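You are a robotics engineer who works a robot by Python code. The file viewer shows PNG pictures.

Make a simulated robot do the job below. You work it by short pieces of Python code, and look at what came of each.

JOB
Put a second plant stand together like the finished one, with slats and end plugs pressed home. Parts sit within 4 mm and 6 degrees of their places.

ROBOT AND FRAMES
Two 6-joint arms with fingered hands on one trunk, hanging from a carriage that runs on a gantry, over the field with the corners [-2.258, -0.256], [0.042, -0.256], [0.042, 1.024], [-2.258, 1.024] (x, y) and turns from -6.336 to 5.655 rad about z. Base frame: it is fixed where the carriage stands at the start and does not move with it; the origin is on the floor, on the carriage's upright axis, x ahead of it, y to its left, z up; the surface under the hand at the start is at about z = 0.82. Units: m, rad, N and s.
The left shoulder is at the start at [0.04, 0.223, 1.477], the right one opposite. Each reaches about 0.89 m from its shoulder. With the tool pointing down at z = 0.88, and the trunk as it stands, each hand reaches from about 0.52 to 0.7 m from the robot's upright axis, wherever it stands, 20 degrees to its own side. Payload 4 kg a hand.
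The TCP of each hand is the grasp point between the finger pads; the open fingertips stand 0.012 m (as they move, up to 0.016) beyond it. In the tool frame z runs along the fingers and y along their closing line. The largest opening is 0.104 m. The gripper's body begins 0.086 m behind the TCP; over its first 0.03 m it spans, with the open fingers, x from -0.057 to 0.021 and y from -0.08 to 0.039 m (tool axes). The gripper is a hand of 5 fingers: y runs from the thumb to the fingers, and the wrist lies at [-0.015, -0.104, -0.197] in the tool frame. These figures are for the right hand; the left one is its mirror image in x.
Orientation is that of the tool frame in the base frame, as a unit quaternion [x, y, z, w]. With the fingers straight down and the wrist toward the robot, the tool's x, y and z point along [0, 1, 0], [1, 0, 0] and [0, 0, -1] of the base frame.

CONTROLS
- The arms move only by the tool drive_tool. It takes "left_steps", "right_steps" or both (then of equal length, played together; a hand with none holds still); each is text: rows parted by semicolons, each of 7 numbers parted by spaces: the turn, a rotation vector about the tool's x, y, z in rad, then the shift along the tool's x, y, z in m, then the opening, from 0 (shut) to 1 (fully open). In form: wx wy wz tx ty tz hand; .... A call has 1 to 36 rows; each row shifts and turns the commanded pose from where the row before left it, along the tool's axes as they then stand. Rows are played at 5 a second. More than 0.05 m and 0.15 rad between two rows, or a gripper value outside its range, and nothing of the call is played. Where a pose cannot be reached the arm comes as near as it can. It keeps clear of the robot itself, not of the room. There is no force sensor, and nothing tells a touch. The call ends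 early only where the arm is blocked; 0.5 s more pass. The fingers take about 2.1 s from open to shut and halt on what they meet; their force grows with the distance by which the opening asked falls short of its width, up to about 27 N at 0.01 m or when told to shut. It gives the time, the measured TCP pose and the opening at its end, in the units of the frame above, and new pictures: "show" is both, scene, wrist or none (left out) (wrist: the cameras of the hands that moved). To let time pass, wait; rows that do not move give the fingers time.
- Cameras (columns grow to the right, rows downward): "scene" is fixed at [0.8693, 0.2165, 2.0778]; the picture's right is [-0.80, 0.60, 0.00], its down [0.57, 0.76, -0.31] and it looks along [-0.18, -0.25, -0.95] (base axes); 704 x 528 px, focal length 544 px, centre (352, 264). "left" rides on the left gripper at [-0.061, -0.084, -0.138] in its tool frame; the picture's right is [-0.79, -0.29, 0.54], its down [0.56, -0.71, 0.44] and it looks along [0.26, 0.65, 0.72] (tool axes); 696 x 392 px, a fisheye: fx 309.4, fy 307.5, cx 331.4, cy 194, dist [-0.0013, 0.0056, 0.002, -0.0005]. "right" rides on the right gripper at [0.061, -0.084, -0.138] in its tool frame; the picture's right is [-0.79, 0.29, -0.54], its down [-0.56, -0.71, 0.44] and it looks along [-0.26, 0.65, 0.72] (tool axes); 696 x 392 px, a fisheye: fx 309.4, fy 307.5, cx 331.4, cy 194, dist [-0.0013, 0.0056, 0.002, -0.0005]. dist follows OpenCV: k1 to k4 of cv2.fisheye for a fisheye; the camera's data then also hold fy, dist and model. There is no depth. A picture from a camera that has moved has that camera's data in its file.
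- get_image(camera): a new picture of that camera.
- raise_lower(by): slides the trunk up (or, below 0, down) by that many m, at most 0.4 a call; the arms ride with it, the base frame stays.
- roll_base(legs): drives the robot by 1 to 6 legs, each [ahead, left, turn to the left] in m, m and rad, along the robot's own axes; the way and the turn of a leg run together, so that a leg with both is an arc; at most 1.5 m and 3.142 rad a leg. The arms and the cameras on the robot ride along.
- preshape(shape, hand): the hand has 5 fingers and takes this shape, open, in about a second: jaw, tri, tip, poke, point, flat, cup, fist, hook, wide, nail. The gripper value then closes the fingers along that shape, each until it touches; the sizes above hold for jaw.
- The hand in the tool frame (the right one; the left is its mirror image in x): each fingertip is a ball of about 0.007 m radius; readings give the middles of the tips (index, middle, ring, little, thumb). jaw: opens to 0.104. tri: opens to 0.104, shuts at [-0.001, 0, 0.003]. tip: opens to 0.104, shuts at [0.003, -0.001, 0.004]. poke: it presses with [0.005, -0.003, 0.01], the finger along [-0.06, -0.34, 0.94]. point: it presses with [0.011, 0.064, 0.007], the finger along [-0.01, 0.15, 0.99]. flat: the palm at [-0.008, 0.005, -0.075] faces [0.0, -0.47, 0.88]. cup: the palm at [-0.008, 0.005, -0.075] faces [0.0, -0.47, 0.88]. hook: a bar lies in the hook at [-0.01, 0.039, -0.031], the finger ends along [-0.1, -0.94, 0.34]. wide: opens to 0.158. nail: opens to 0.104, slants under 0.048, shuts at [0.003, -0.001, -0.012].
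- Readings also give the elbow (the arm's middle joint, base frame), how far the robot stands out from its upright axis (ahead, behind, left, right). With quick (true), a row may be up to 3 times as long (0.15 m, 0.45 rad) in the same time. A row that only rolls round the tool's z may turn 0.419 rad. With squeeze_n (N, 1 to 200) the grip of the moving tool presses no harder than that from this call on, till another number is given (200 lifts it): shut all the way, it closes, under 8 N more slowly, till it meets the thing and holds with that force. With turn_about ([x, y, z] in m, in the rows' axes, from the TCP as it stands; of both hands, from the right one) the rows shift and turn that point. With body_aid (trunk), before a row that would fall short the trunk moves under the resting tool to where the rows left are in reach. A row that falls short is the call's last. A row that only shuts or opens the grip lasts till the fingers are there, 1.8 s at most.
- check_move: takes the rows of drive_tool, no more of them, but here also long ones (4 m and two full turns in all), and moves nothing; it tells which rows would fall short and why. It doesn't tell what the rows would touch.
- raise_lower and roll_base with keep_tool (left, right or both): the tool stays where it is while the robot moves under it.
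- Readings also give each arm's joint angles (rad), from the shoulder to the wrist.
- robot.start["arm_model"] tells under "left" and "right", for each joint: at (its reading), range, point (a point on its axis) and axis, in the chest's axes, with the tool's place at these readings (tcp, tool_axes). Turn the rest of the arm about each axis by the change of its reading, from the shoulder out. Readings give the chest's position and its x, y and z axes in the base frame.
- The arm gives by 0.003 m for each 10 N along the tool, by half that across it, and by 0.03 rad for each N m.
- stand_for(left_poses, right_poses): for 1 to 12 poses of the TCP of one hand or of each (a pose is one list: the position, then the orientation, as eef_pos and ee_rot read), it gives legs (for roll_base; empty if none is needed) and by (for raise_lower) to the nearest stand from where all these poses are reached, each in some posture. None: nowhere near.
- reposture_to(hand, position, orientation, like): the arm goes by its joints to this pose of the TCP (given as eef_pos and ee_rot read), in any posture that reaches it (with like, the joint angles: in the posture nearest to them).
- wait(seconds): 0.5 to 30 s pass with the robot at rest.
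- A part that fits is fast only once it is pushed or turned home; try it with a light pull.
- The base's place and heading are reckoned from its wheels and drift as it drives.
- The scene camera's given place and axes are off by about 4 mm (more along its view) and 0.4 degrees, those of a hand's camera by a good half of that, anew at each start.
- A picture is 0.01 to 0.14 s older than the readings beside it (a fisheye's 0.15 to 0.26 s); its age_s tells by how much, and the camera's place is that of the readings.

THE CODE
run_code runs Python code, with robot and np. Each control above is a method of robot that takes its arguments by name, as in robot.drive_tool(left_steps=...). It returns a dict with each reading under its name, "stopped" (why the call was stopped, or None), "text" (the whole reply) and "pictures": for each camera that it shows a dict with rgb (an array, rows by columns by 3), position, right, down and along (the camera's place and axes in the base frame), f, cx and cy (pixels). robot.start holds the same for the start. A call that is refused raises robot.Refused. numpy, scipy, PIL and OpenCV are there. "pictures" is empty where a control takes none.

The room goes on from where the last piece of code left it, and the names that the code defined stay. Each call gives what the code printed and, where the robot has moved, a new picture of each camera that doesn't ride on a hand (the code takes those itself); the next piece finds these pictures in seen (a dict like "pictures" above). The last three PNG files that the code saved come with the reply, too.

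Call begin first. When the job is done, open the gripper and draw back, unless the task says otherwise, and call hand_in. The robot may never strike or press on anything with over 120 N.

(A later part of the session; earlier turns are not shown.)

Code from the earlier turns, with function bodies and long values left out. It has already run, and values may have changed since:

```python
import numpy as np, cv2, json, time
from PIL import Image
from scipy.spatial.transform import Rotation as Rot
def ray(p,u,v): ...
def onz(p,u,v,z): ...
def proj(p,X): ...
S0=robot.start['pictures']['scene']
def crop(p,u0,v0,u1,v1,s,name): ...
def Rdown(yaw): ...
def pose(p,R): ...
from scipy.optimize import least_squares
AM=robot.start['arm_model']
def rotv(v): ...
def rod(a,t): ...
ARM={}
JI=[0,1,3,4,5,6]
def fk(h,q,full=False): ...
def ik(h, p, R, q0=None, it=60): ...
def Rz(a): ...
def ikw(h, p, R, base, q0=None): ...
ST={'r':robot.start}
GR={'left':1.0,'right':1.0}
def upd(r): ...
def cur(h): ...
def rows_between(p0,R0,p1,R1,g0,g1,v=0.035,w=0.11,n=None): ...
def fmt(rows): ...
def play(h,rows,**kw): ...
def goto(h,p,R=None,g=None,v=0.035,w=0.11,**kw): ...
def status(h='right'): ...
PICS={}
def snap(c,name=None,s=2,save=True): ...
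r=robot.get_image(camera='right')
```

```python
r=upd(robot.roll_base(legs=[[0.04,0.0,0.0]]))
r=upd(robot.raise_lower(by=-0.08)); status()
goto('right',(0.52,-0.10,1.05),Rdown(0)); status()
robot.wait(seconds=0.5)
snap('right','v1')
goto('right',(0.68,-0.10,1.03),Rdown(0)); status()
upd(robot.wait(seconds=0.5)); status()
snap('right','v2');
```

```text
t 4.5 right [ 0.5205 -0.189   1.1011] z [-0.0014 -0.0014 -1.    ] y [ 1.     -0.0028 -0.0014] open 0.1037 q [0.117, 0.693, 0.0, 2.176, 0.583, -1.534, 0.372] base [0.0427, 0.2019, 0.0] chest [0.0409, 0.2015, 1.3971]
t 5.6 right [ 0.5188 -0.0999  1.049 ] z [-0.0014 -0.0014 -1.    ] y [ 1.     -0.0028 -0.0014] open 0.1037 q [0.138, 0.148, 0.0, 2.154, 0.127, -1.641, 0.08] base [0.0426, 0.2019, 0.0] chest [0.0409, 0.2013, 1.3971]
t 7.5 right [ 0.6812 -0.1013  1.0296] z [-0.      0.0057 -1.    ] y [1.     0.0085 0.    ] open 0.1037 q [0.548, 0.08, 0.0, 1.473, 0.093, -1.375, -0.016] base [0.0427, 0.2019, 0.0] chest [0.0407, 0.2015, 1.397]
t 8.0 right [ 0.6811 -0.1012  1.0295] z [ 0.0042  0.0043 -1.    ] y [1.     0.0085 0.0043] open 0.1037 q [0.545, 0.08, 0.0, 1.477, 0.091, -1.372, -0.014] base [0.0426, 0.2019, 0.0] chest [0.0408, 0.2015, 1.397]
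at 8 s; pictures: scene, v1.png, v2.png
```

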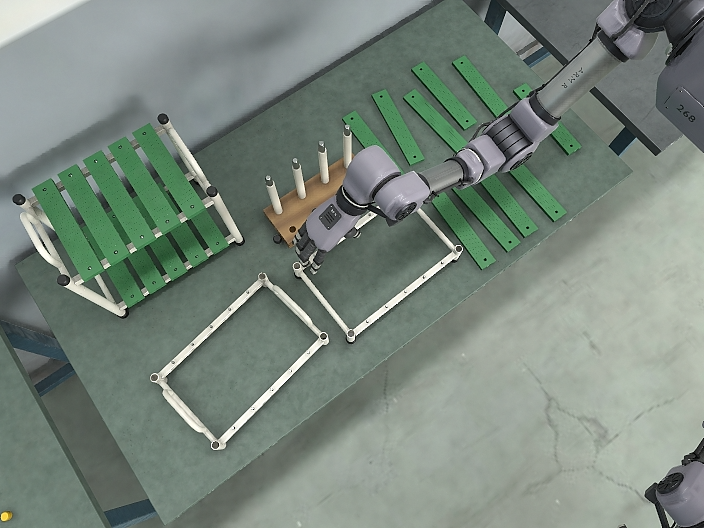

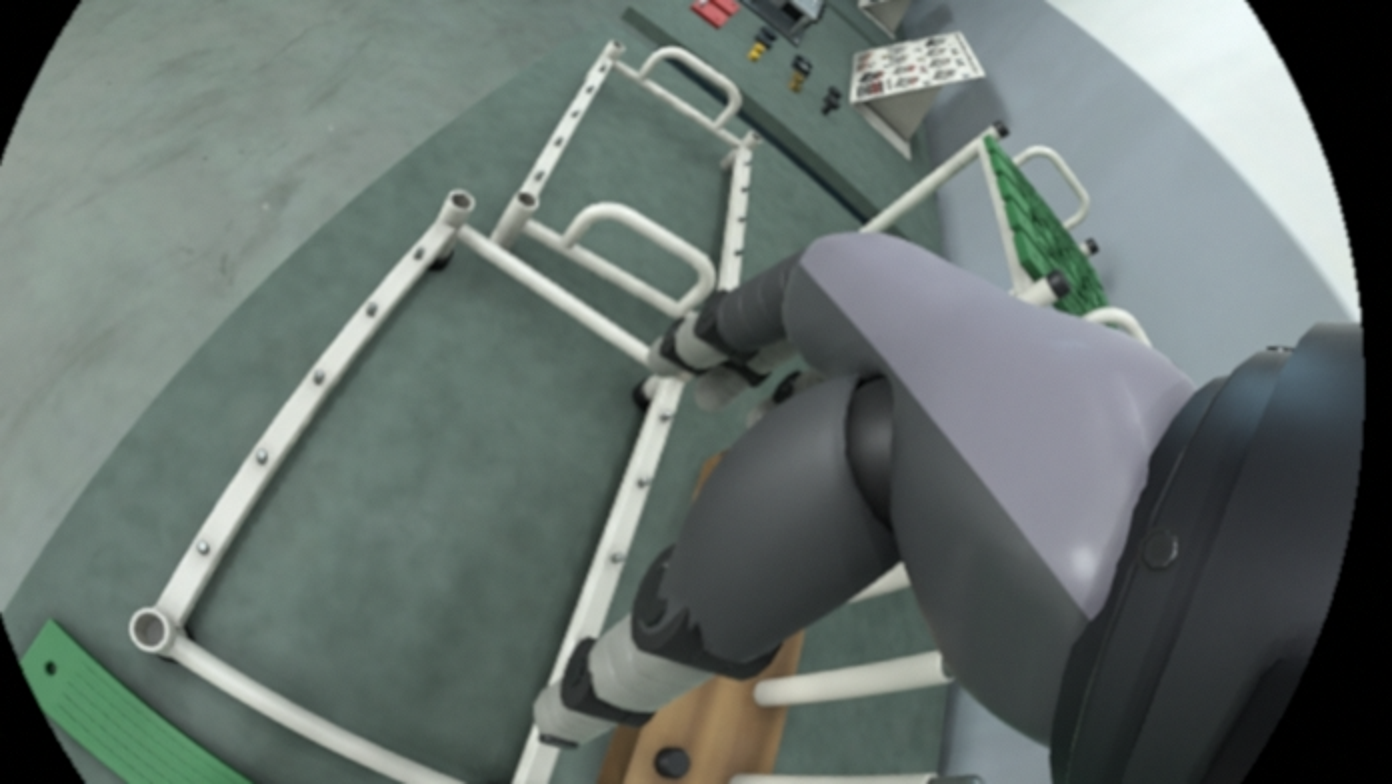

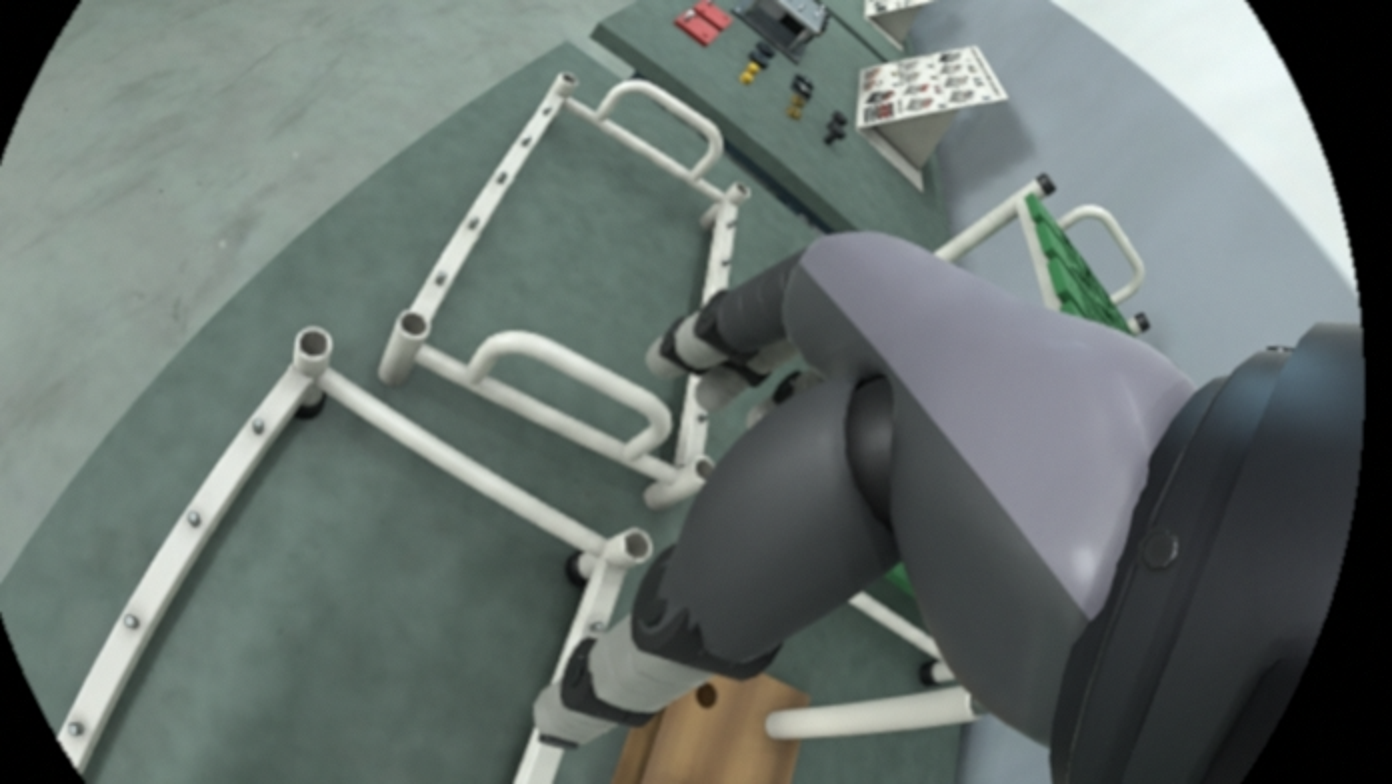

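```python
PICS['s0']=S0
def camR(p): return np.stack([p['right'],p['down'],p['along']],1)
def tri(obs):
    A=np.zeros((3,3)); b=np.zeros(3)
    for n,u,v in obs:
        o,d=ray(PICS[n],u,v); M=np.eye(3)-np.outer(d,d); A+=M; b+=M@o
    X=np.linalg.solve(A,b)
    return X,[np.round(proj(PICS[n],X)-[u,v],1).tolist() for n,u,v in obs]
def H(*a): return [(a[i],a[i+1]/2,a[i+2]/2) for i in range(0,len(a),3)]
for n,o in dict(
 lf2=H('s0',917,497,'r1',116,516,'v1',150,630),
 lf1=H('s0',806,376,'r1',366,679),
 lf3=H('s0',701,667,'r1',358,219,'v1',461,200,'v2',313,344),
 lf4=H('s0',594,532,'r1',540,341,'v2',635,546),
 uf2=H('s0',647,673,'r1',414,215,'v1',528,199,'v2',413,323),
 uf1=H('s0',524,552,'r1',594,312,'v2',704,467),
 uf3=H('s0',429,890,'r1',522,75,'v1',616,46,'v2',568,79),
 uf4=H('s0',308,755,'r1',648,149,'v2',741,189),
 pinA1=H('s0',884,525,'r1',157,466,'v1',203,548),
 pinA2=H('s0',848,554,'r1',201,407,'v1',262,456,'v2',76,729),
 pinA5=H('s0',735,643,'r1',325,260,'v1',418,255,'v2',258,426),
 slathole=H('s0',971,519,'r1',47,554,'v1',50,667),
 plug3=H('s0',724,362,'r1',495,660,'v1',671,762),
 hole=H('s0',585,458,'r1',588,453,'v2',707,695),
 fplug=H('s0',126,560,'v1',1003,128,'v2',1048,183),
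 ).items():
    print(n,*tri(o))
for n in ('r1','v1','v2'):
    q=PICS[n]; print(q['R'].T@(q['position']-q['tcp']), '\n',q['R'].T@camR(q))
```

```text
lf2 [0.4189 0.0254 0.898 ] [[1.1, 0.1], [1.7, -1.0], [0.4, 1.2]]
lf1 [ 0.4241 -0.1717  0.8911] [[1.5, 0.7], [3.0, 0.1]]
lf3 [0.7349 0.0382 0.8913] [[2.3, 1.1], [1.9, 0.0], [0.9, 0.1], [1.0, 0.9]]
lf4 [ 0.7424 -0.1603  0.8874] [[1.6, 2.0], [1.6, 0.3], [2.5, 1.6]]
uf2 [0.7862 0.0064 0.8811] [[2.1, 1.2], [2.0, -0.0], [0.1, -0.1], [1.2, 1.2]]
uf1 [ 0.8206 -0.1906  0.8779] [[1.5, 2.5], [1.5, -0.1], [2.5, 2.5]]
uf3 [1.1024 0.0579 0.8762] [[2.9, 2.1], [1.4, -0.1], [0.8, 0.4], [0.9, 0.8]]
uf4 [ 1.1355 -0.139   0.8757] [[2.2, 2.4], [1.4, 0.1], [1.4, 1.0]]
pinA1 [0.4655 0.0274 0.8835] [[1.5, 0.2], [1.9, -0.7], [0.9, 0.9]]
pinA2 [0.5215 0.0305 0.8793] [[1.3, 1.1], [2.0, -1.1], [0.8, 0.6], [0.2, 3.2]]
pinA5 [0.6872 0.0365 0.8779] [[1.9, 1.1], [1.5, 0.4], [1.4, -0.9], [0.6, 1.7]]
slathole [0.3645 0.0752 0.841 ] [[0.4, 0.1], [1.3, -0.8], [-0.7, 1.2]]
plug3 [ 0.4849 -0.2545  0.8584] [[1.3, 2.4], [2.5, 0.5], [2.1, 1.8]]
hole [ 0.6947 -0.2554  0.8509] [[1.2, 2.3], [2.0, 0.6], [1.7, 1.5]]
fplug [ 1.1327 -0.3295  1.1042] [[0.7, 2.3], [0.6, 0.6], [1.3, 0.6]]
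[ 0.0622 -0.0856 -0.139 ] 
 [[-0.7879 -0.5592 -0.2577]
 [ 0.2904 -0.7065  0.6454]
 [-0.543   0.4337  0.7191]]
[ 0.0618 -0.0844 -0.1369] 
 [[-0.7885 -0.5592 -0.2562]
 [ 0.2894 -0.7046  0.6479]
 [-0.5427  0.4368  0.7174]]
[ 0.0625 -0.0845 -0.1363] 
 [[-0.789  -0.5577 -0.2576]
 [ 0.2888 -0.7069  0.6456]
 [-0.5422  0.435   0.7189]]
at 8 s; pictures: none, as the robot has not moved
```

```python
def base():
    r=ST['r']; c=r['chest position']; ax=np.array(r['chest axes']); return (c[0],c[1],np.arctan2(ax[0][1],ax[0][0]),c[2])
def chk(h,p,R,b=None):
    q,err,marg,sv,pts=ikw(h,p,R,base() if b is None else b,ST['r'][h+'_joint angles'])
    return 'err %.4f marg %.2f sv %.3f q %s elbow %s wrist %s'%(err,marg,sv,np.round(q,2),np.round(pts[2],3),np.round(pts[4],3))
def settle(t=0.5): upd(robot.wait(seconds=t))
D=np.pi/180
for p,yaw in [((0.60,-0.06,0.95),0),((0.55,-0.10,0.97),30),((0.66,-0.13,1.08),-45),((0.66,-0.13,1.08),-70),((0.40,-0.10,0.97),0),((0.40,-0.10,0.97),45),((0.35,-0.2,1.0),60)]:
    print(p,yaw,chk('right',p,Rdown(yaw*D)))
goto('right',(0.60,-0.07,0.94),Rdown(0)); settle(); snap('right','v3')
goto('right',(0.52,-0.08,0.98),Rdown(35*D)); settle(); snap('right','v4')
goto('right',(0.42,-0.10,1.0),Rdown(50*D)); settle(); snap('right','v5'); status()
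```

```text
(0.6, -0.06, 0.95) 0 err 0.0000 marg 0.37 sv 0.122 q [ 0.25 -0.03  0.    1.67 -0.03 -1.27 -0.  ] elbow [ 0.195 -0.012  1.071] wrist [ 0.496 -0.075  1.147]
(0.55, -0.1, 0.97) 30 err 0.0000 marg 0.59 sv 0.105 q [ 0.16  0.3   0.    1.86  0.58 -1.41 -0.4 ] elbow [ 0.163 -0.122  1.077] wrist [ 0.467 -0.165  1.167]
(0.66, -0.13, 1.08) -45 err 0.0000 marg 0.37 sv 0.132 q [ 0.61 -0.03  0.    1.46 -0.47 -1.58  0.67] elbow [ 0.302 -0.012  1.132] wrist [ 0.576 -0.067  1.277]
(0.66, -0.13, 1.08) -70 err 0.0000 marg 0.31 sv 0.121 q [ 0.7  -0.08  0.    1.26 -0.68 -1.7   1.08] elbow [0.325 0.005 1.155] wrist [ 0.61  -0.037  1.277]
(0.4, -0.1, 0.97) 0 err 0.0000 marg 0.18 sv 0.069 q [-0.35  0.2   0.    2.33  0.12 -1.33  0.14] elbow [-0.006 -0.091  1.07 ] wrist [ 0.296 -0.115  1.167]
(0.4, -0.1, 0.97) 45 err 0.0000 marg 0.24 sv 0.061 q [-0.33  0.7   0.    2.27  0.9  -1.18 -0.37] elbow [ 0.022 -0.243  1.138] wrist [ 0.337 -0.184  1.167]
(0.35, -0.2, 1.0) 60 err 0.0480 marg 0.00 sv 0.003 q [-0.87  2.01  0.    1.93  2.86 -0.32 -1.82] elbow [ 0.212 -0.333  1.469] wrist [ 0.347 -0.301  1.182]
goto off by [-0.0002  0.0035 -0.0012] 0.0052922894676651925
goto off by [-0.0003  0.0003  0.0036] 0.006009952913172552
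goto off by [ 0.003   0.0023 -0.0019] 0.009728741222954619
t 13.3 right [ 0.421  -0.0978  0.9982] z [ 0.  0. -1.] y [0.6494 0.7605 0.    ] open 0.1037 q [-0.216, 0.723, 0.0, 2.262, 0.998, -1.281, -0.407] base [0.0427, 0.2019, 0.0] chest [0.0409, 0.2015, 1.397]
at 13 s; pictures: scene, v3.png, v4.png, v5.png
```

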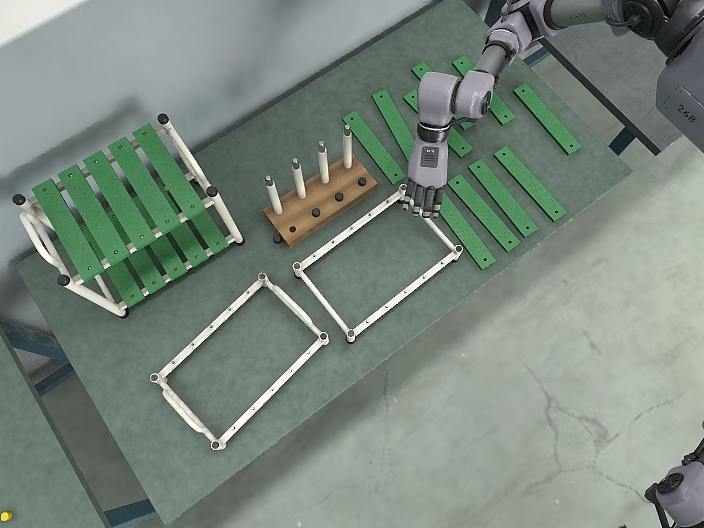

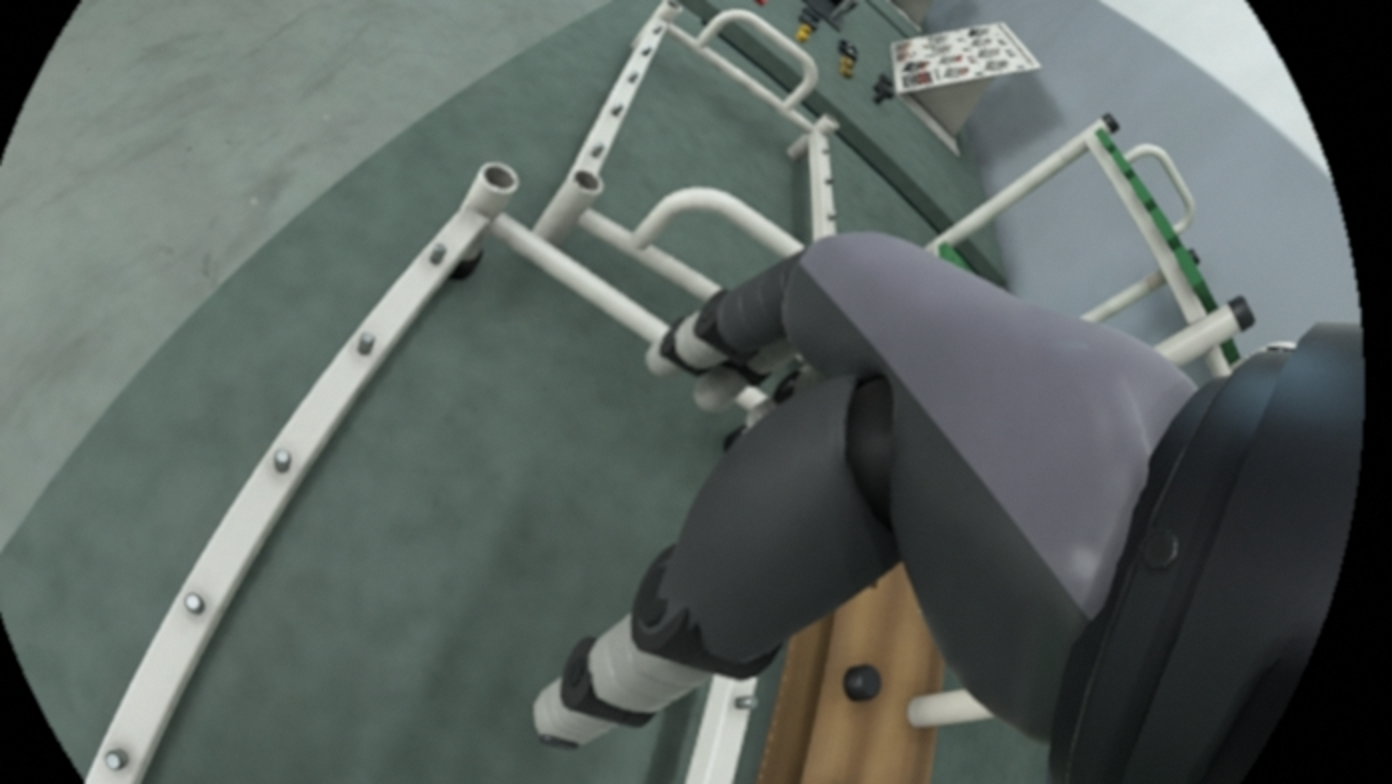

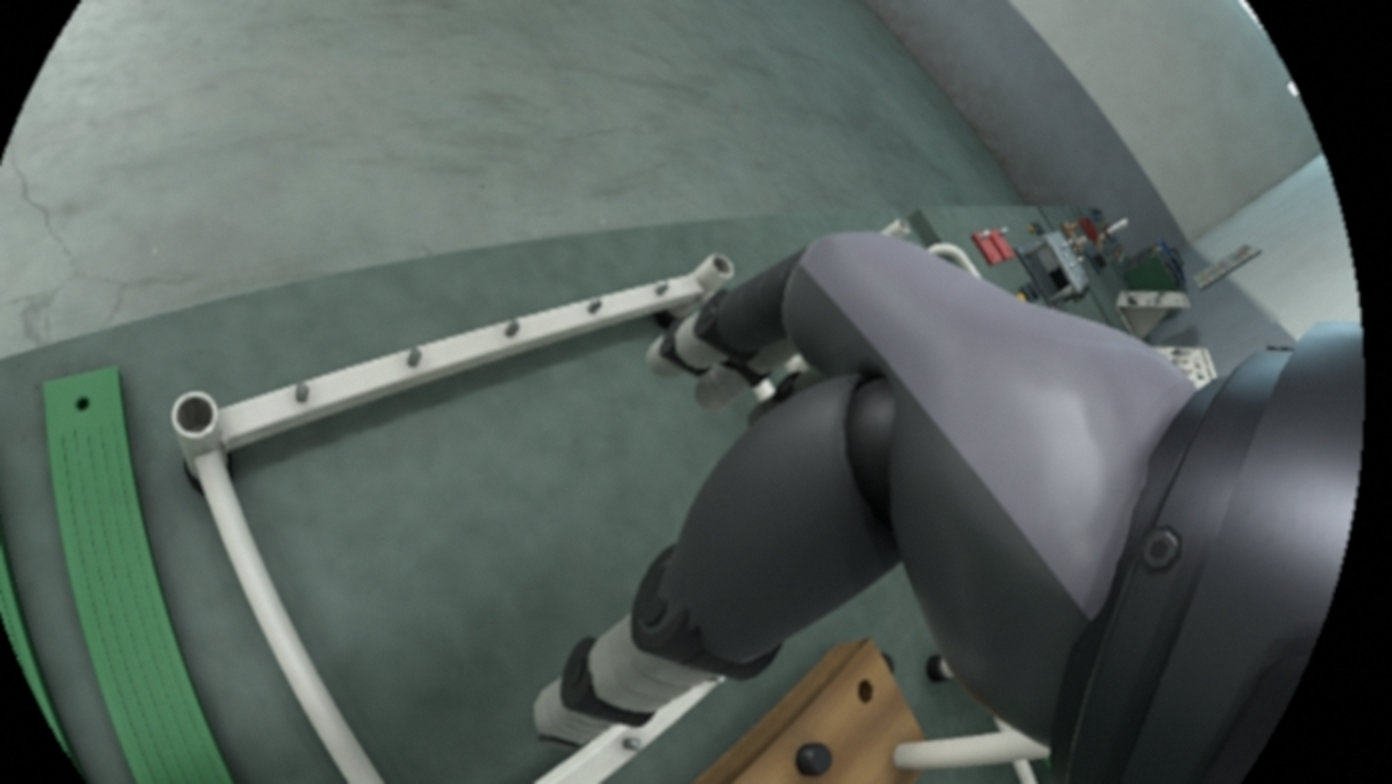

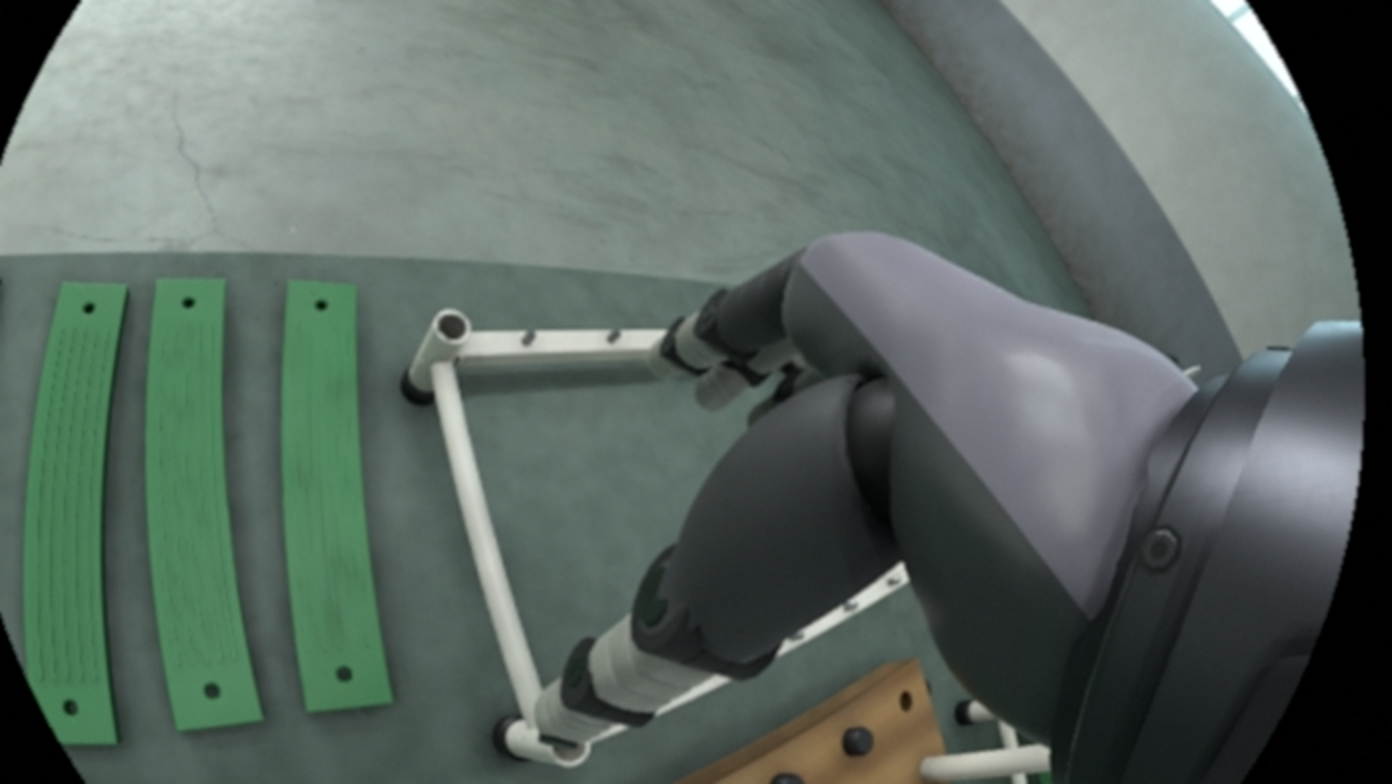

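```python
goto('right',(0.55,-0.10,1.08),Rdown(0))
goto('right',(0.66,-0.13,1.08),Rdown(-45*D)); settle(); snap('right','v6')
goto('right',(0.68,-0.13,1.0),Rdown(-85*D)); settle(); snap('right','v7'); status()
print(chk('right',(0.58,-0.12,1.0),Rdown(-110*D)))
```

```text
goto off by [-0.0023 -0.0028  0.0005] 0.008001165588088818
t 20.1 right [ 0.6805 -0.1292  1.0015] z [ 0.0019  0.0021 -1.    ] y [ 0.0899 -0.9959 -0.0019] open 0.1037 q [0.789, -0.08, 0.0, 0.831, -0.702, -1.588, 1.513] base [0.0427, 0.2019, 0.0] chest [0.0408, 0.2015, 1.397]
err 0.0000 marg 0.05 sv 0.112 q [ 0.6  -0.11  0.    1.16 -0.74 -1.96  1.77] elbow [0.298 0.017 1.131] wrist [ 0.602 -0.017  1.197]
at 20 s; pictures: scene, v6.png, v7.png
```

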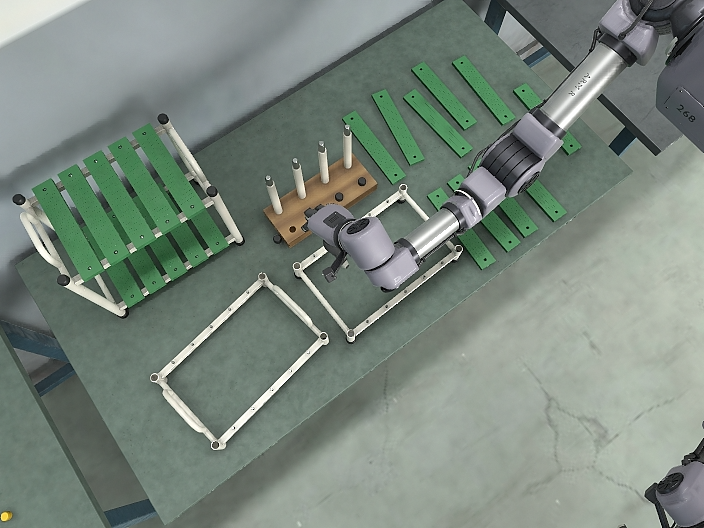

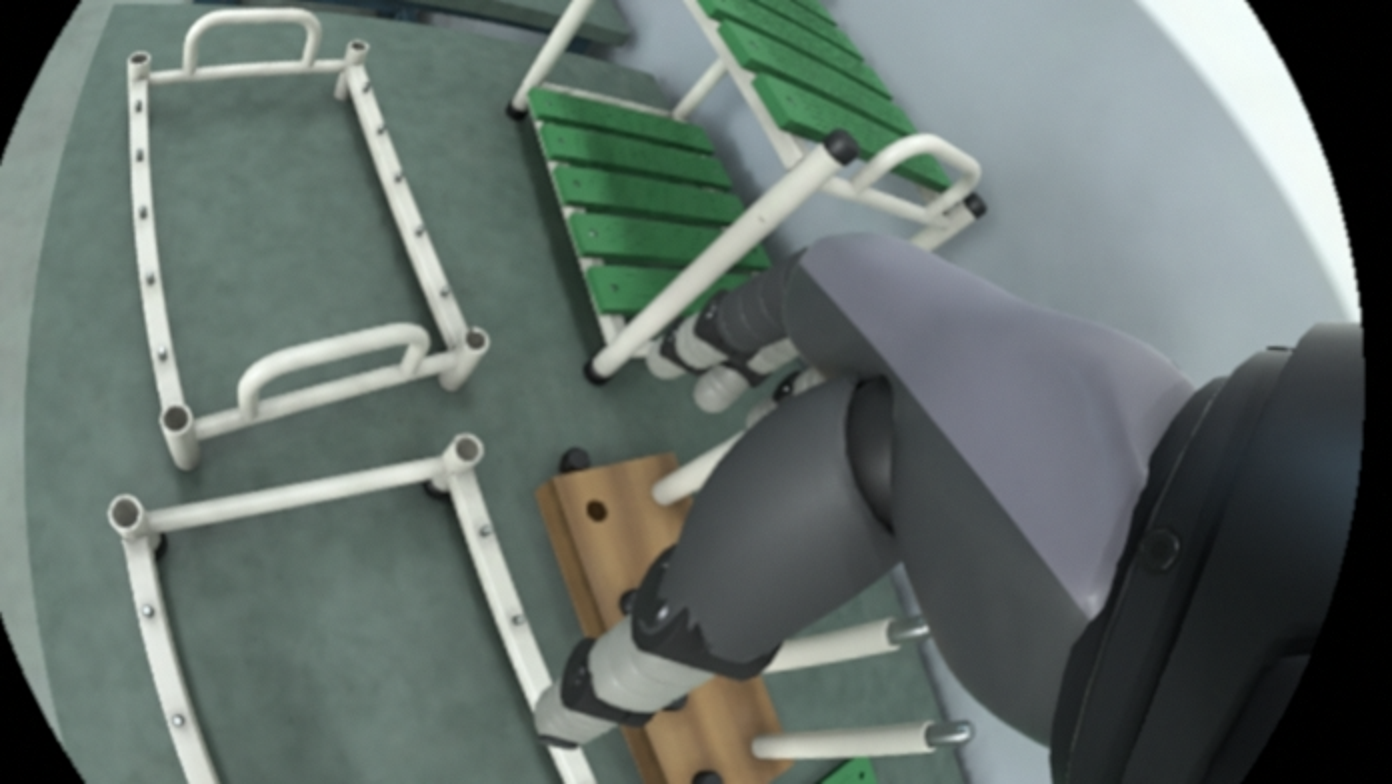

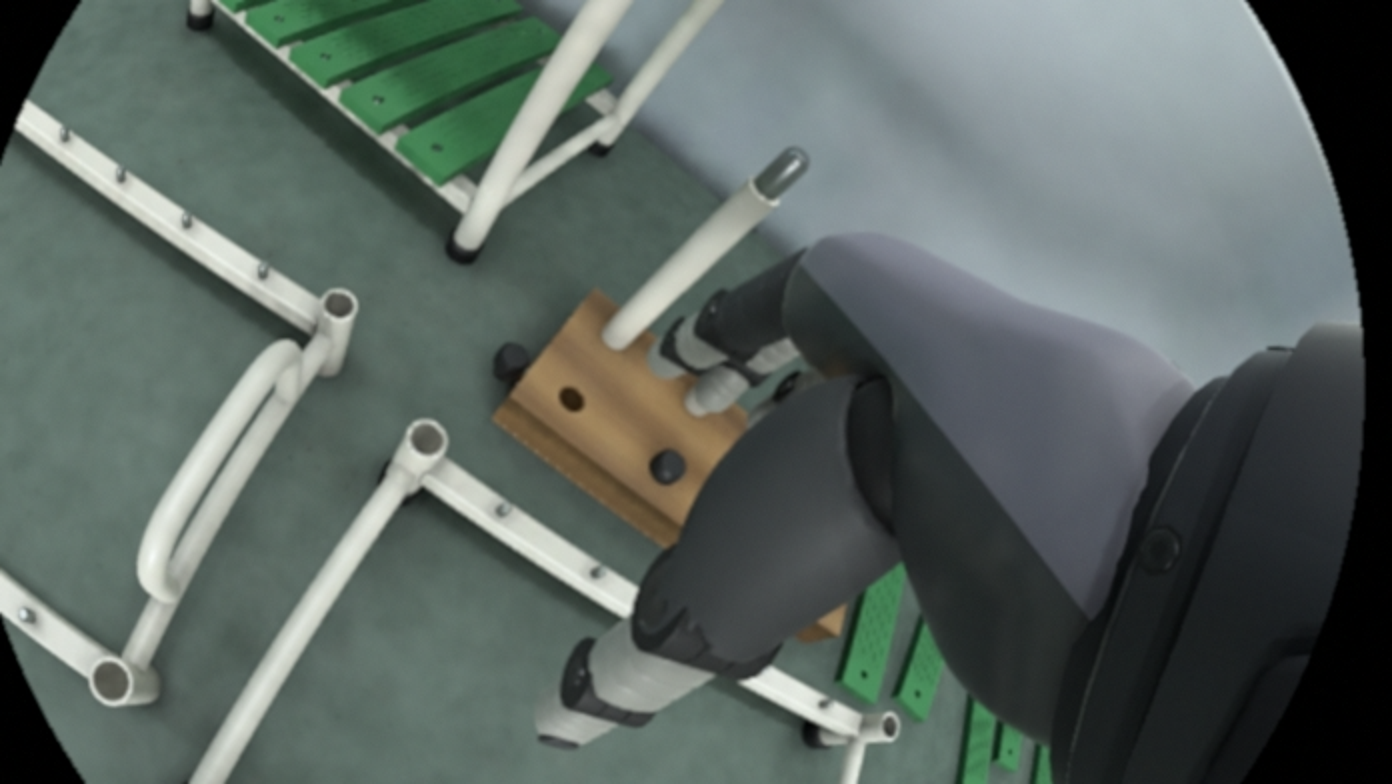

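```python
def view(p,X,size=0.08,n=500,up=(0,0,1.),ret=False):
    o=np.array(p['position']); a=np.array(X,float)-o; d=np.linalg.norm(a); a/=d
    rt=np.cross(a,up); rt/=np.linalg.norm(rt); dn=np.cross(a,rt)
    g=(np.arange(n)+0.5)/n-0.5
    P=np.array(X)+size*(g[None,:,None]*rt+g[:,None,None]*dn)
    uv=proj(p,P).astype(np.float32)-0.5
    im=cv2.remap(p['rgb'],uv[...,0],uv[...,1],cv2.INTER_CUBIC)
    if ret: return im,P
    return im
def ortho(p,x0,x1,y0,y1,z,res=0.0005):
    # picture up = +x, picture right = -y
    xs=np.arange(x1,x0,-res)-res/2; ys=np.arange(y1,y0,-res)-res/2
    P=np.stack(list(np.meshgrid(xs,ys,indexing='ij'))+[np.full((len(xs),len(ys)),z)],-1)
    uv=proj(p,P).astype(np.float32)-0.5
    return cv2.remap(p['rgb'],uv[...,0],uv[...,1],cv2.INTER_CUBIC)
def gam(im,g=0.6): return (255*(im/255.)**g).astype(np.uint8)
def save(ims,name,cols=3):
    if not isinstance(ims,list): ims=[ims]
    h=max(i.shape[0] for i in ims); w=max(i.shape[1] for i in ims); cols=min(cols,len(ims)); rows=-(-len(ims)//cols)
    out=np.zeros((rows*h,cols*w,3),np.uint8)
    for k,i in enumerate(ims): out[k//cols*h:k//cols*h+i.shape[0],k%cols*w:k%cols*w+i.shape[1]]=i
    Image.fromarray(out).save(name)
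X=(0.737,-0.265,0.83)
save([gam(view(PICS[n],X,0.09)) for n in ('s0','v6','v7','r1')]+[gam(view(PICS['v7'],(0.625,-0.255,0.855),0.06)),view(PICS['v7'],(0.695,-0.31,1.02),0.08)],'a.png')
save([view(PICS['v3'],(0.63,0.034,0.875),0.04),view(PICS['v4'],(0.465,0.027,0.875),0.04),view(PICS['v4'],(0.418,0.025,0.875),0.08),view(PICS['v7'],(0.82,-0.19,0.85),0.1),view(PICS['v6'],(0.815,-0.31,1.07),0.12),view(PICS['v7'],(0.83,-0.32,0.86),0.12)],'b.png')
```

```text
at 20 s; pictures: a.png, b.png
```

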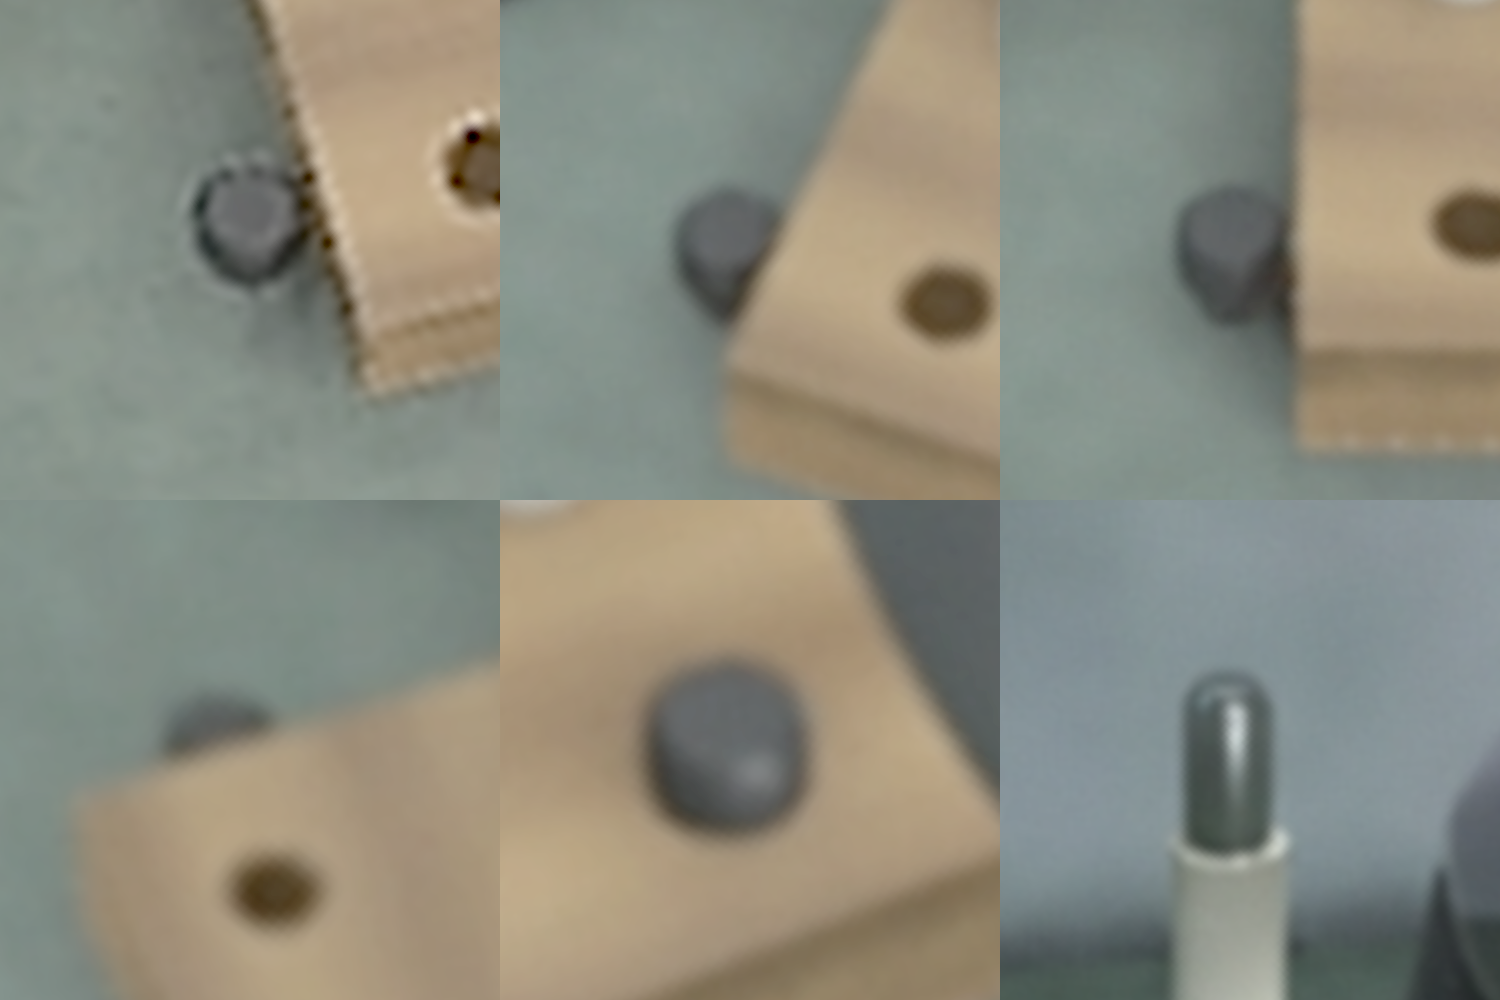

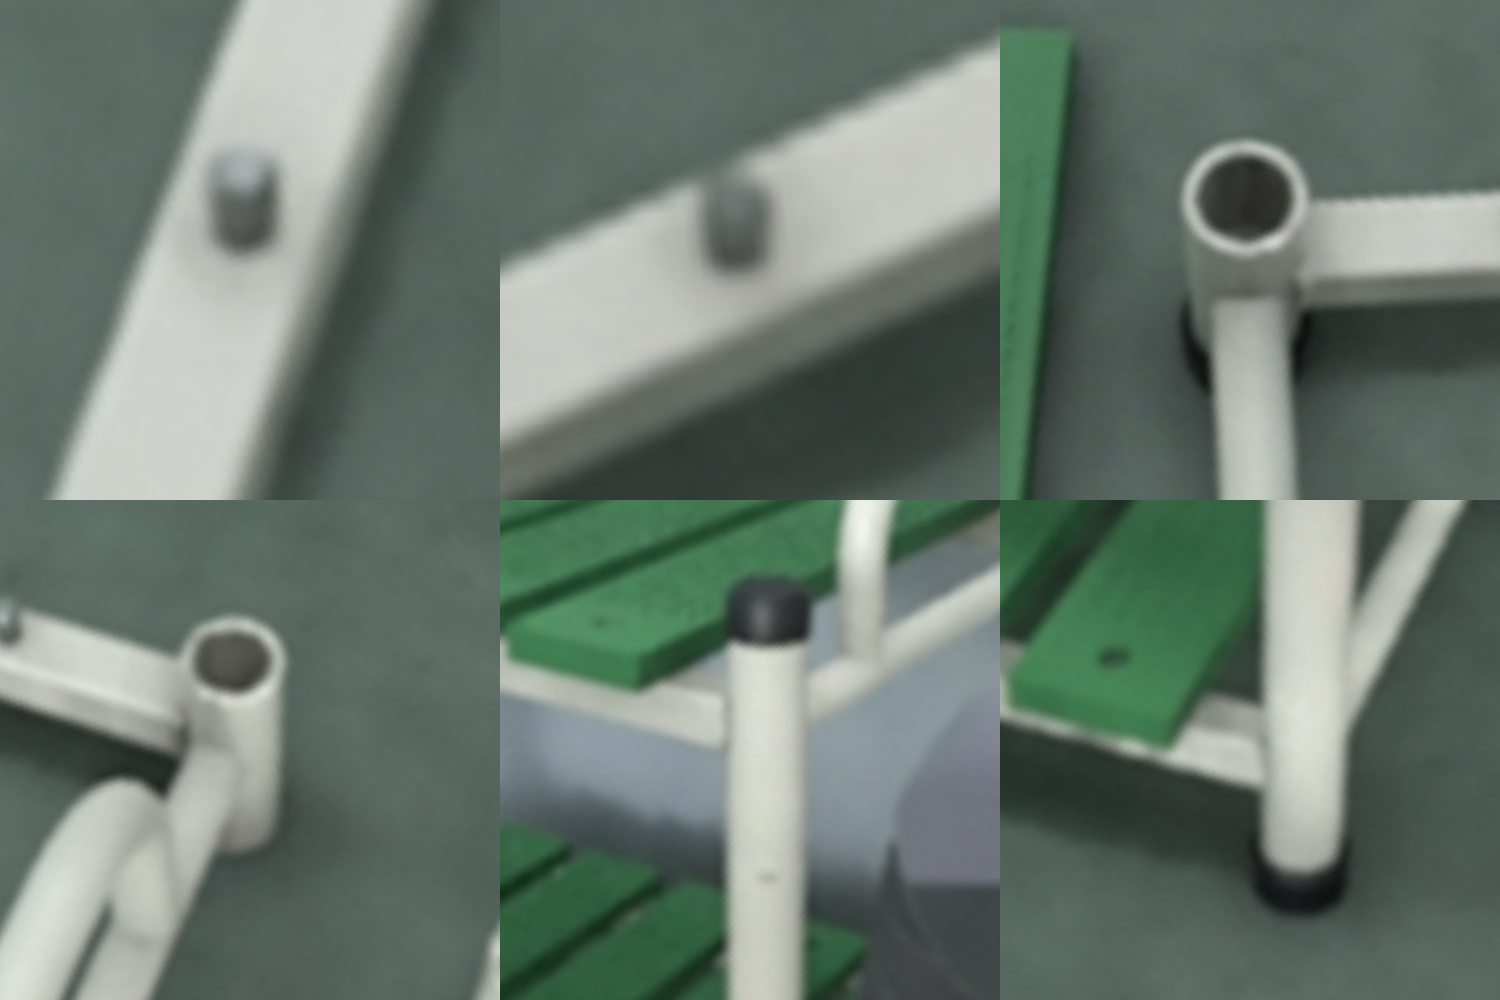

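```python
from scipy.ndimage import map_coordinates, gaussian_filter
from scipy.optimize import minimize
def gray(p,ch=None):
    k='_g%s'%ch
    if k not in p:
        p[k]=(p['rgb'].astype(float).mean(2) if ch is None else p['rgb'][...,ch].astype(float))
    return p[k]
def samp(p,P,ch=None):
    uv=proj(p,P)-0.5
    return map_coordinates(gray(p,ch),[uv[...,1],uv[...,0]],order=1,mode='nearest')
ANG=np.linspace(0,2*np.pi,32,endpoint=False); CS=np.stack([np.cos(ANG),np.sin(ANG),0*ANG],1)
def find_circle(p,X,rin,rout,search=0.008,ch=None,step=0.0004):
    X=np.array(X,float); g=np.arange(-search,search+1e-9,step)
    C=X+np.stack(list(np.meshgrid(g,g,indexing='ij'))+[np.zeros((len(g),len(g)))],-1)
    def sc(C):
        d=samp(p,C[...,None,:]+rout*CS,ch)-samp(p,C[...,None,:]+rin*CS,ch)
        return d.mean(-1)-0.3*d.std(-1)
    s=sc(C); i,j=np.unravel_index(s.argmax(),s.shape); c=C[i,j]
    g2=np.arange(-0.0012,0.00121,0.0001)
    C=c+np.stack(list(np.meshgrid(g2,g2,indexing='ij'))+[np.zeros((len(g2),len(g2)))],-1)
    s=sc(C); w=np.clip(s-0.93*s.max(),0,None)
    if w.sum()>0: c=(C*w[...,None]).sum((0,1))/w.sum()
    return c,s.max()
PTS=dict(lf1=(0.424,-0.173,0.888),lf2=(0.417,0.027,0.888),lf3=(0.735,0.038,0.888),lf4=(0.742,-0.161,0.888),
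 uf1=(0.820,-0.191,0.877),uf2=(0.786,0.006,0.877),uf3=(1.102,0.058,0.877),uf4=(1.135,-0.139,0.877))
sl_px=[((704,237),(791,350)),((762,193),(828,315)),((826,194),(927,297)),((841,138),(934,242)),((924,125),(1010,235)),((1046,181),(1143,292)),((1005,307),(1113,424)),((956,334),(1055,455)),((915,365),(1020,484)),((873,392),(971,519))]
for i,(a,b) in enumerate(sl_px):
    PTS['s%da'%i]=onz(S0,a[0]/2,a[1]/2,0.83)+[0,0.006,0]; PTS['s%db'%i]=onz(S0,b[0]/2,b[1]/2,0.83)+[0,0.006,0]
OBS=[]; tiles=[]
for n in ('s0','r1','v1','v2','v3','v4','v5','v6','v7'):
    p=PICS[n]
    for k,X in PTS.items():
        uv=proj(p,X); Hh,W=p['rgb'].shape[:2]
        if not(8<uv[0]<W-8 and 8<uv[1]<Hh-8): continue
        d=np.linalg.norm(np.array(X)-p['position'])
        if n!='s0' and d>0.62: continue
        if k[0]=='s': c,s=find_circle(p,X,0.0018,0.005,0.010,ch=1); ok=s>35
        else: c,s=find_circle(p,X,0.0055,0.0085,0.010); ok=s>55
        if ok:
            OBS.append((n,k,proj(p,c)))
            t=ortho(p,c[0]-0.015,c[0]+0.015,c[1]-0.015,c[1]+0.015,c[2],0.00025)[:120,:120].copy()
            cv2.circle(t,(60,60),30 if k[0]!='s' else 14,(255,0,0),1); cv2.putText(t,n+' '+k,(2,12),0,0.4,(255,255,0),1); tiles.append(t)
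save(tiles,'a.png',12); print(len(OBS))
```

```text
60
at 20 s; pictures: a.png
```

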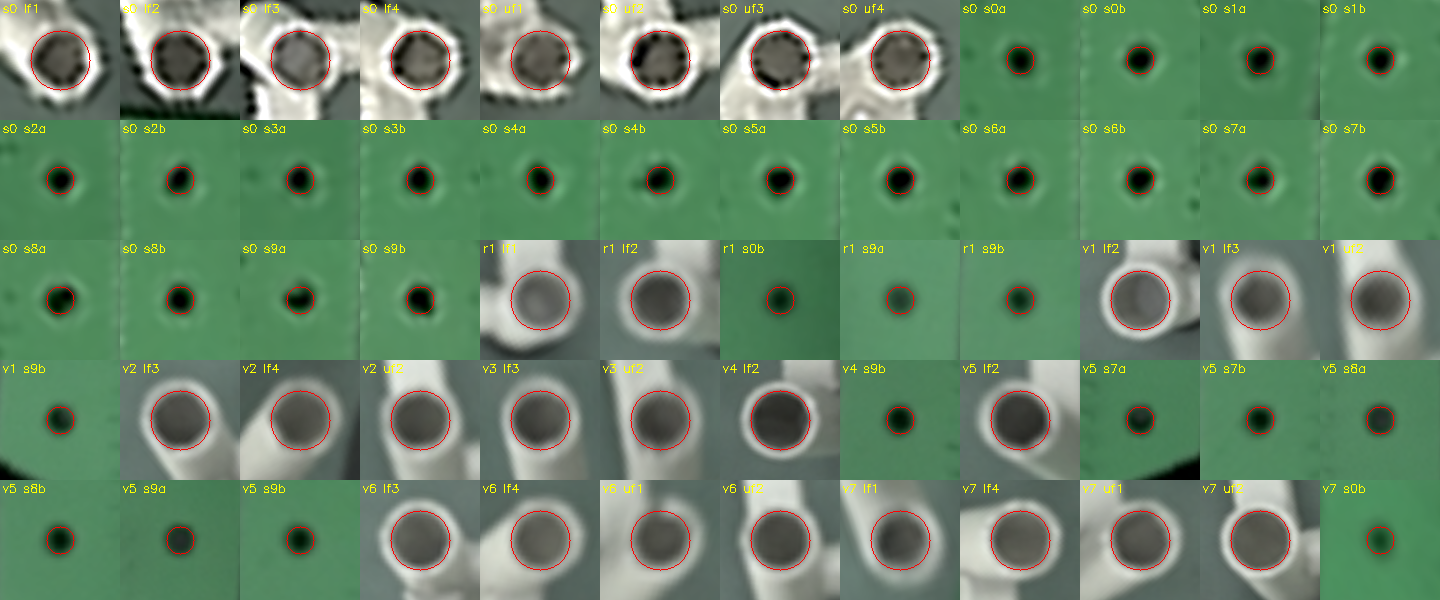

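```python
for n,ks in dict(r1=['lf3','lf4','uf1','uf2'],v2=['uf3','uf4'],v6=['uf3','uf4'],v4=['lf3']).items():
    for k in ks:
        c,s=find_circle(PICS[n],PTS[k],0.0045,0.0088,0.008); print(n,k,c,round(s,1))
        if s>25: OBS.append((n,k,proj(PICS[n],c)))
def corr(p,dw,dt):
    q=dict(p); R=camR(p); U,_,Vt=np.linalg.svd(R); R=U@Vt
    q['position']=np.array(p['position'])+R@dt; R=R@rotv(dw)
    q['right'],q['down'],q['along']=R[:,0],R[:,1],R[:,2]; return q
def rect(cx,cy,a,z,A,B):
    R=Rz(a); return [np.array([cx,cy,z])+R@np.array([sx*A/2,sy*B/2,0]) for sx,sy in ((-1,-1),(-1,1),(1,1),(1,-1))]
names=['r1','v1','v2','v3','v4','v5','v6','v7']
def unpack(x):
    P={}; A,B,L,zs=x[12:16]
    for i,X in enumerate(rect(*x[16:20],A,B)): P['lf%d'%(i+1)]=X
    for i,X in enumerate(rect(*x[20:24],A,B)): P['uf%d'%(i+1)]=X
    for i in range(10):
        cx,cy,a=x[24+3*i:27+3*i]; d=np.array([-np.sin(a),np.cos(a),0])*L/2
        P['s%da'%i]=np.array([cx,cy,zs])-d; P['s%db'%i]=np.array([cx,cy,zs])+d
    C={'s0':corr(S0,x[0:3],x[3:6])}
    for i,n in enumerate(names):
        e=x[54+6*i:60+6*i]; C[n]=corr(PICS[n],x[6:9]+e[:3],x[9:12]+e[3:])
    return P,C
def res(x):
    P,C=unpack(x); r=[(proj(C[n],P[k])-uv)/0.2 for n,k,uv in OBS]
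    pri=[x[0:3]/0.007,x[3:6]/0.005,x[6:9]/0.005,x[9:12]/0.0025]+[x[54:].reshape(-1,6)[:,:3].ravel()/0.002,x[54:].reshape(-1,6)[:,3:].ravel()/0.0008]
    return np.concatenate(r+pri)
x0=np.zeros(54+6*len(names)); x0[12:16]=0.32,0.2,0.2,0.83; x0[16:20]=0.58,-0.067,0.03,0.888; x0[20:24]=0.96,-0.066,0.165,0.877
for i in range(10):
    a,b=PTS['s%da'%i],PTS['s%db'%i]; x0[24+3*i:27+3*i]=*((a+b)/2)[:2],np.arctan2(-(b-a)[0],(b-a)[1])
sol=least_squares(res,x0,loss='soft_l1',x_scale=0.001); x=sol.x; XBA=x.copy()
sd=np.sqrt(np.diag(np.linalg.inv(sol.jac.T@sol.jac)))
print('scene',x[:6],sd[:6]);print('right',x[6:12],sd[6:12]);print('A B L zs',x[12:16],sd[12:16]);print('lf',x[16:20],sd[16:20]);print('uf',x[20:24],sd[20:24]);print(x[24:54].reshape(-1,3));print(x[54:].reshape(-1,6))
print('rms px',np.sqrt(np.mean((res(x)[:2*len(OBS)]*0.2)**2)))
```

```text
r1 lf3 [0.7345 0.041  0.888 ] 60.0
r1 lf4 [ 0.7406 -0.1572  0.888 ] 59.2
r1 uf1 [ 0.8192 -0.1867  0.877 ] 49.0
r1 uf2 [0.7875 0.009  0.877 ] 58.3
v2 uf3 [1.1023 0.0596 0.877 ] 36.9
v2 uf4 [ 1.1332 -0.136   0.877 ] 27.9
v6 uf3 [1.1052 0.0581 0.877 ] 66.8
v6 uf4 [ 1.1382 -0.1385  0.877 ] 48.7
v4 lf3 [0.734  0.0389 0.888 ] 52.9
scene [-0.0014  0.0003  0.      0.0007  0.0036  0.0009] [0.0019 0.0018 0.0031 0.0026 0.0027 0.0036]
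right [ 0.0001  0.002   0.0002  0.0016 -0.0001  0.0003] [0.0021 0.002  0.0025 0.0017 0.0014 0.0018]
A B L zs [0.3189 0.1989 0.1994 0.8284] [0.0011 0.0007 0.0007 0.0032]
lf [ 0.5825 -0.0664  0.0323  0.888 ] [0.0008 0.0007 0.0032 0.003 ]
uf [ 0.9635 -0.0668  0.1625  0.8785] [0.0015 0.0015 0.0033 0.0031]
[[ 0.3932 -0.3296 -0.043 ]
 [ 0.3058 -0.3394 -0.2049]
 [ 0.2139 -0.2863  0.0363]
 [ 0.1474 -0.3419 -0.023 ]
 [ 0.0501 -0.292  -0.0805]
 [-0.0259 -0.1245 -0.0633]
 [ 0.138  -0.0111 -0.0149]
 [ 0.2196 -0.0222 -0.0619]
 [ 0.2852 -0.0202 -0.0024]
 [ 0.3566 -0.0216 -0.075 ]]
[[ 0.0009  0.002  -0.0004  0.0007 -0.0003  0.0007]
 [-0.0002 -0.0002  0.0008 -0.0001 -0.0001 -0.0005]
 [ 0.0011  0.0017 -0.0014  0.0005  0.0003 -0.0003]
 [-0.0001  0.0003 -0.0001 -0.0001  0.0003 -0.0003]
 [-0.0003  0.0003  0.0005  0.0007 -0.0001  0.    ]
 [-0.0004 -0.0005  0.0009 -0.0013 -0.0001  0.0003]
 [-0.0001 -0.0024 -0.0001  0.0001 -0.0001 -0.0005]
 [-0.0006 -0.001  -0.0003 -0.0007  0.0003  0.0008]]
rms px 0.07101621910090139
at 20 s; pictures: none, as the robot has not moved
```

```python
def res2(x): return np.r_[res(x),(x[12:15]-[0.32,0.2,0.2])/0.0001]
sol=least_squares(res2,XBA,loss='soft_l1',x_scale=0.001); x=sol.x; XBA=x.copy()
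sd=np.sqrt(np.diag(np.linalg.inv(sol.jac.T@sol.jac)))
print('scene',x[:6],sd[:6]);print('right',x[6:12],sd[6:12]);print('A B L zs',x[12:16],sd[12:16]);print('lf',x[16:20],sd[16:20]);print('uf',x[20:24],sd[20:24]);print(x[24:54].reshape(-1,3))
P,C=unpack(x)
LF=x[16:20].copy(); UF=x[20:24].copy(); SL=x[24:54].reshape(-1,3).copy()
def fr(F,a,b,dz=0): return np.array([F[0],F[1],F[3]+dz])+Rz(F[2])@np.array([a,b,0])
def draw(p,X,size,marks,n=500):
    im,Pg=view(p,X,size,n,ret=True); im=im.copy()
    uvg=proj(p,Pg)
    for M in marks:
        uv=proj(p,M); d=np.linalg.norm(uvg-uv,axis=-1); i,j=np.unravel_index(d.argmin(),d.shape)
        if d[i,j]<1: cv2.circle(im,(int(j),int(i)),2,(255,0,0),-1)
    return im
T=[]
for n,a in (('v3',0.11),('v3',0.055),('v3',0.0),('v3',-0.055),('v3',-0.11),('v4',-0.11),('v4',0.0),('v5',-0.11)):
    T.append(draw(C[n],fr(LF,a,0.1,-0.018),0.04,[fr(LF,a,0.1,dz) for dz in (-0.025,-0.02,-0.015,-0.01)],350))
for n,a in (('v7',0.11),('v7',0.055),('v6',0.11),('v3',0.0)):
    T.append(draw(C[n],fr(LF,a,-0.1,-0.018),0.04,[fr(LF,a,-0.1,dz) for dz in (-0.025,-0.02,-0.015,-0.01)],350))
save(T,'a.png',4)
```

```text
scene [-0.0015  0.0002 -0.      0.0008  0.0043 -0.0021] [0.0016 0.0018 0.0031 0.0026 0.0023 0.0024]
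right [-0.0006  0.0016 -0.0002  0.0007  0.0001  0.0007] [0.002  0.002  0.0025 0.0014 0.0013 0.0018]
A B L zs [0.32   0.1999 0.2    0.8261] [0.0001 0.0001 0.0001 0.0024]
lf [ 0.5825 -0.0661  0.0323  0.8858] [0.0008 0.0006 0.0032 0.0024]
uf [ 0.965  -0.0666  0.1626  0.8762] [0.0008 0.0014 0.0033 0.0024]
[[ 0.3925 -0.3303 -0.0428]
 [ 0.3049 -0.3402 -0.2047]
 [ 0.2126 -0.2868  0.0365]
 [ 0.1458 -0.3427 -0.0228]
 [ 0.0482 -0.2926 -0.0803]
 [-0.0281 -0.1244 -0.0632]
 [ 0.1364 -0.0106 -0.0147]
 [ 0.2183 -0.0217 -0.062 ]
 [ 0.2841 -0.0197 -0.0024]
 [ 0.3557 -0.0212 -0.0748]]
at 20 s; pictures: a.png
```

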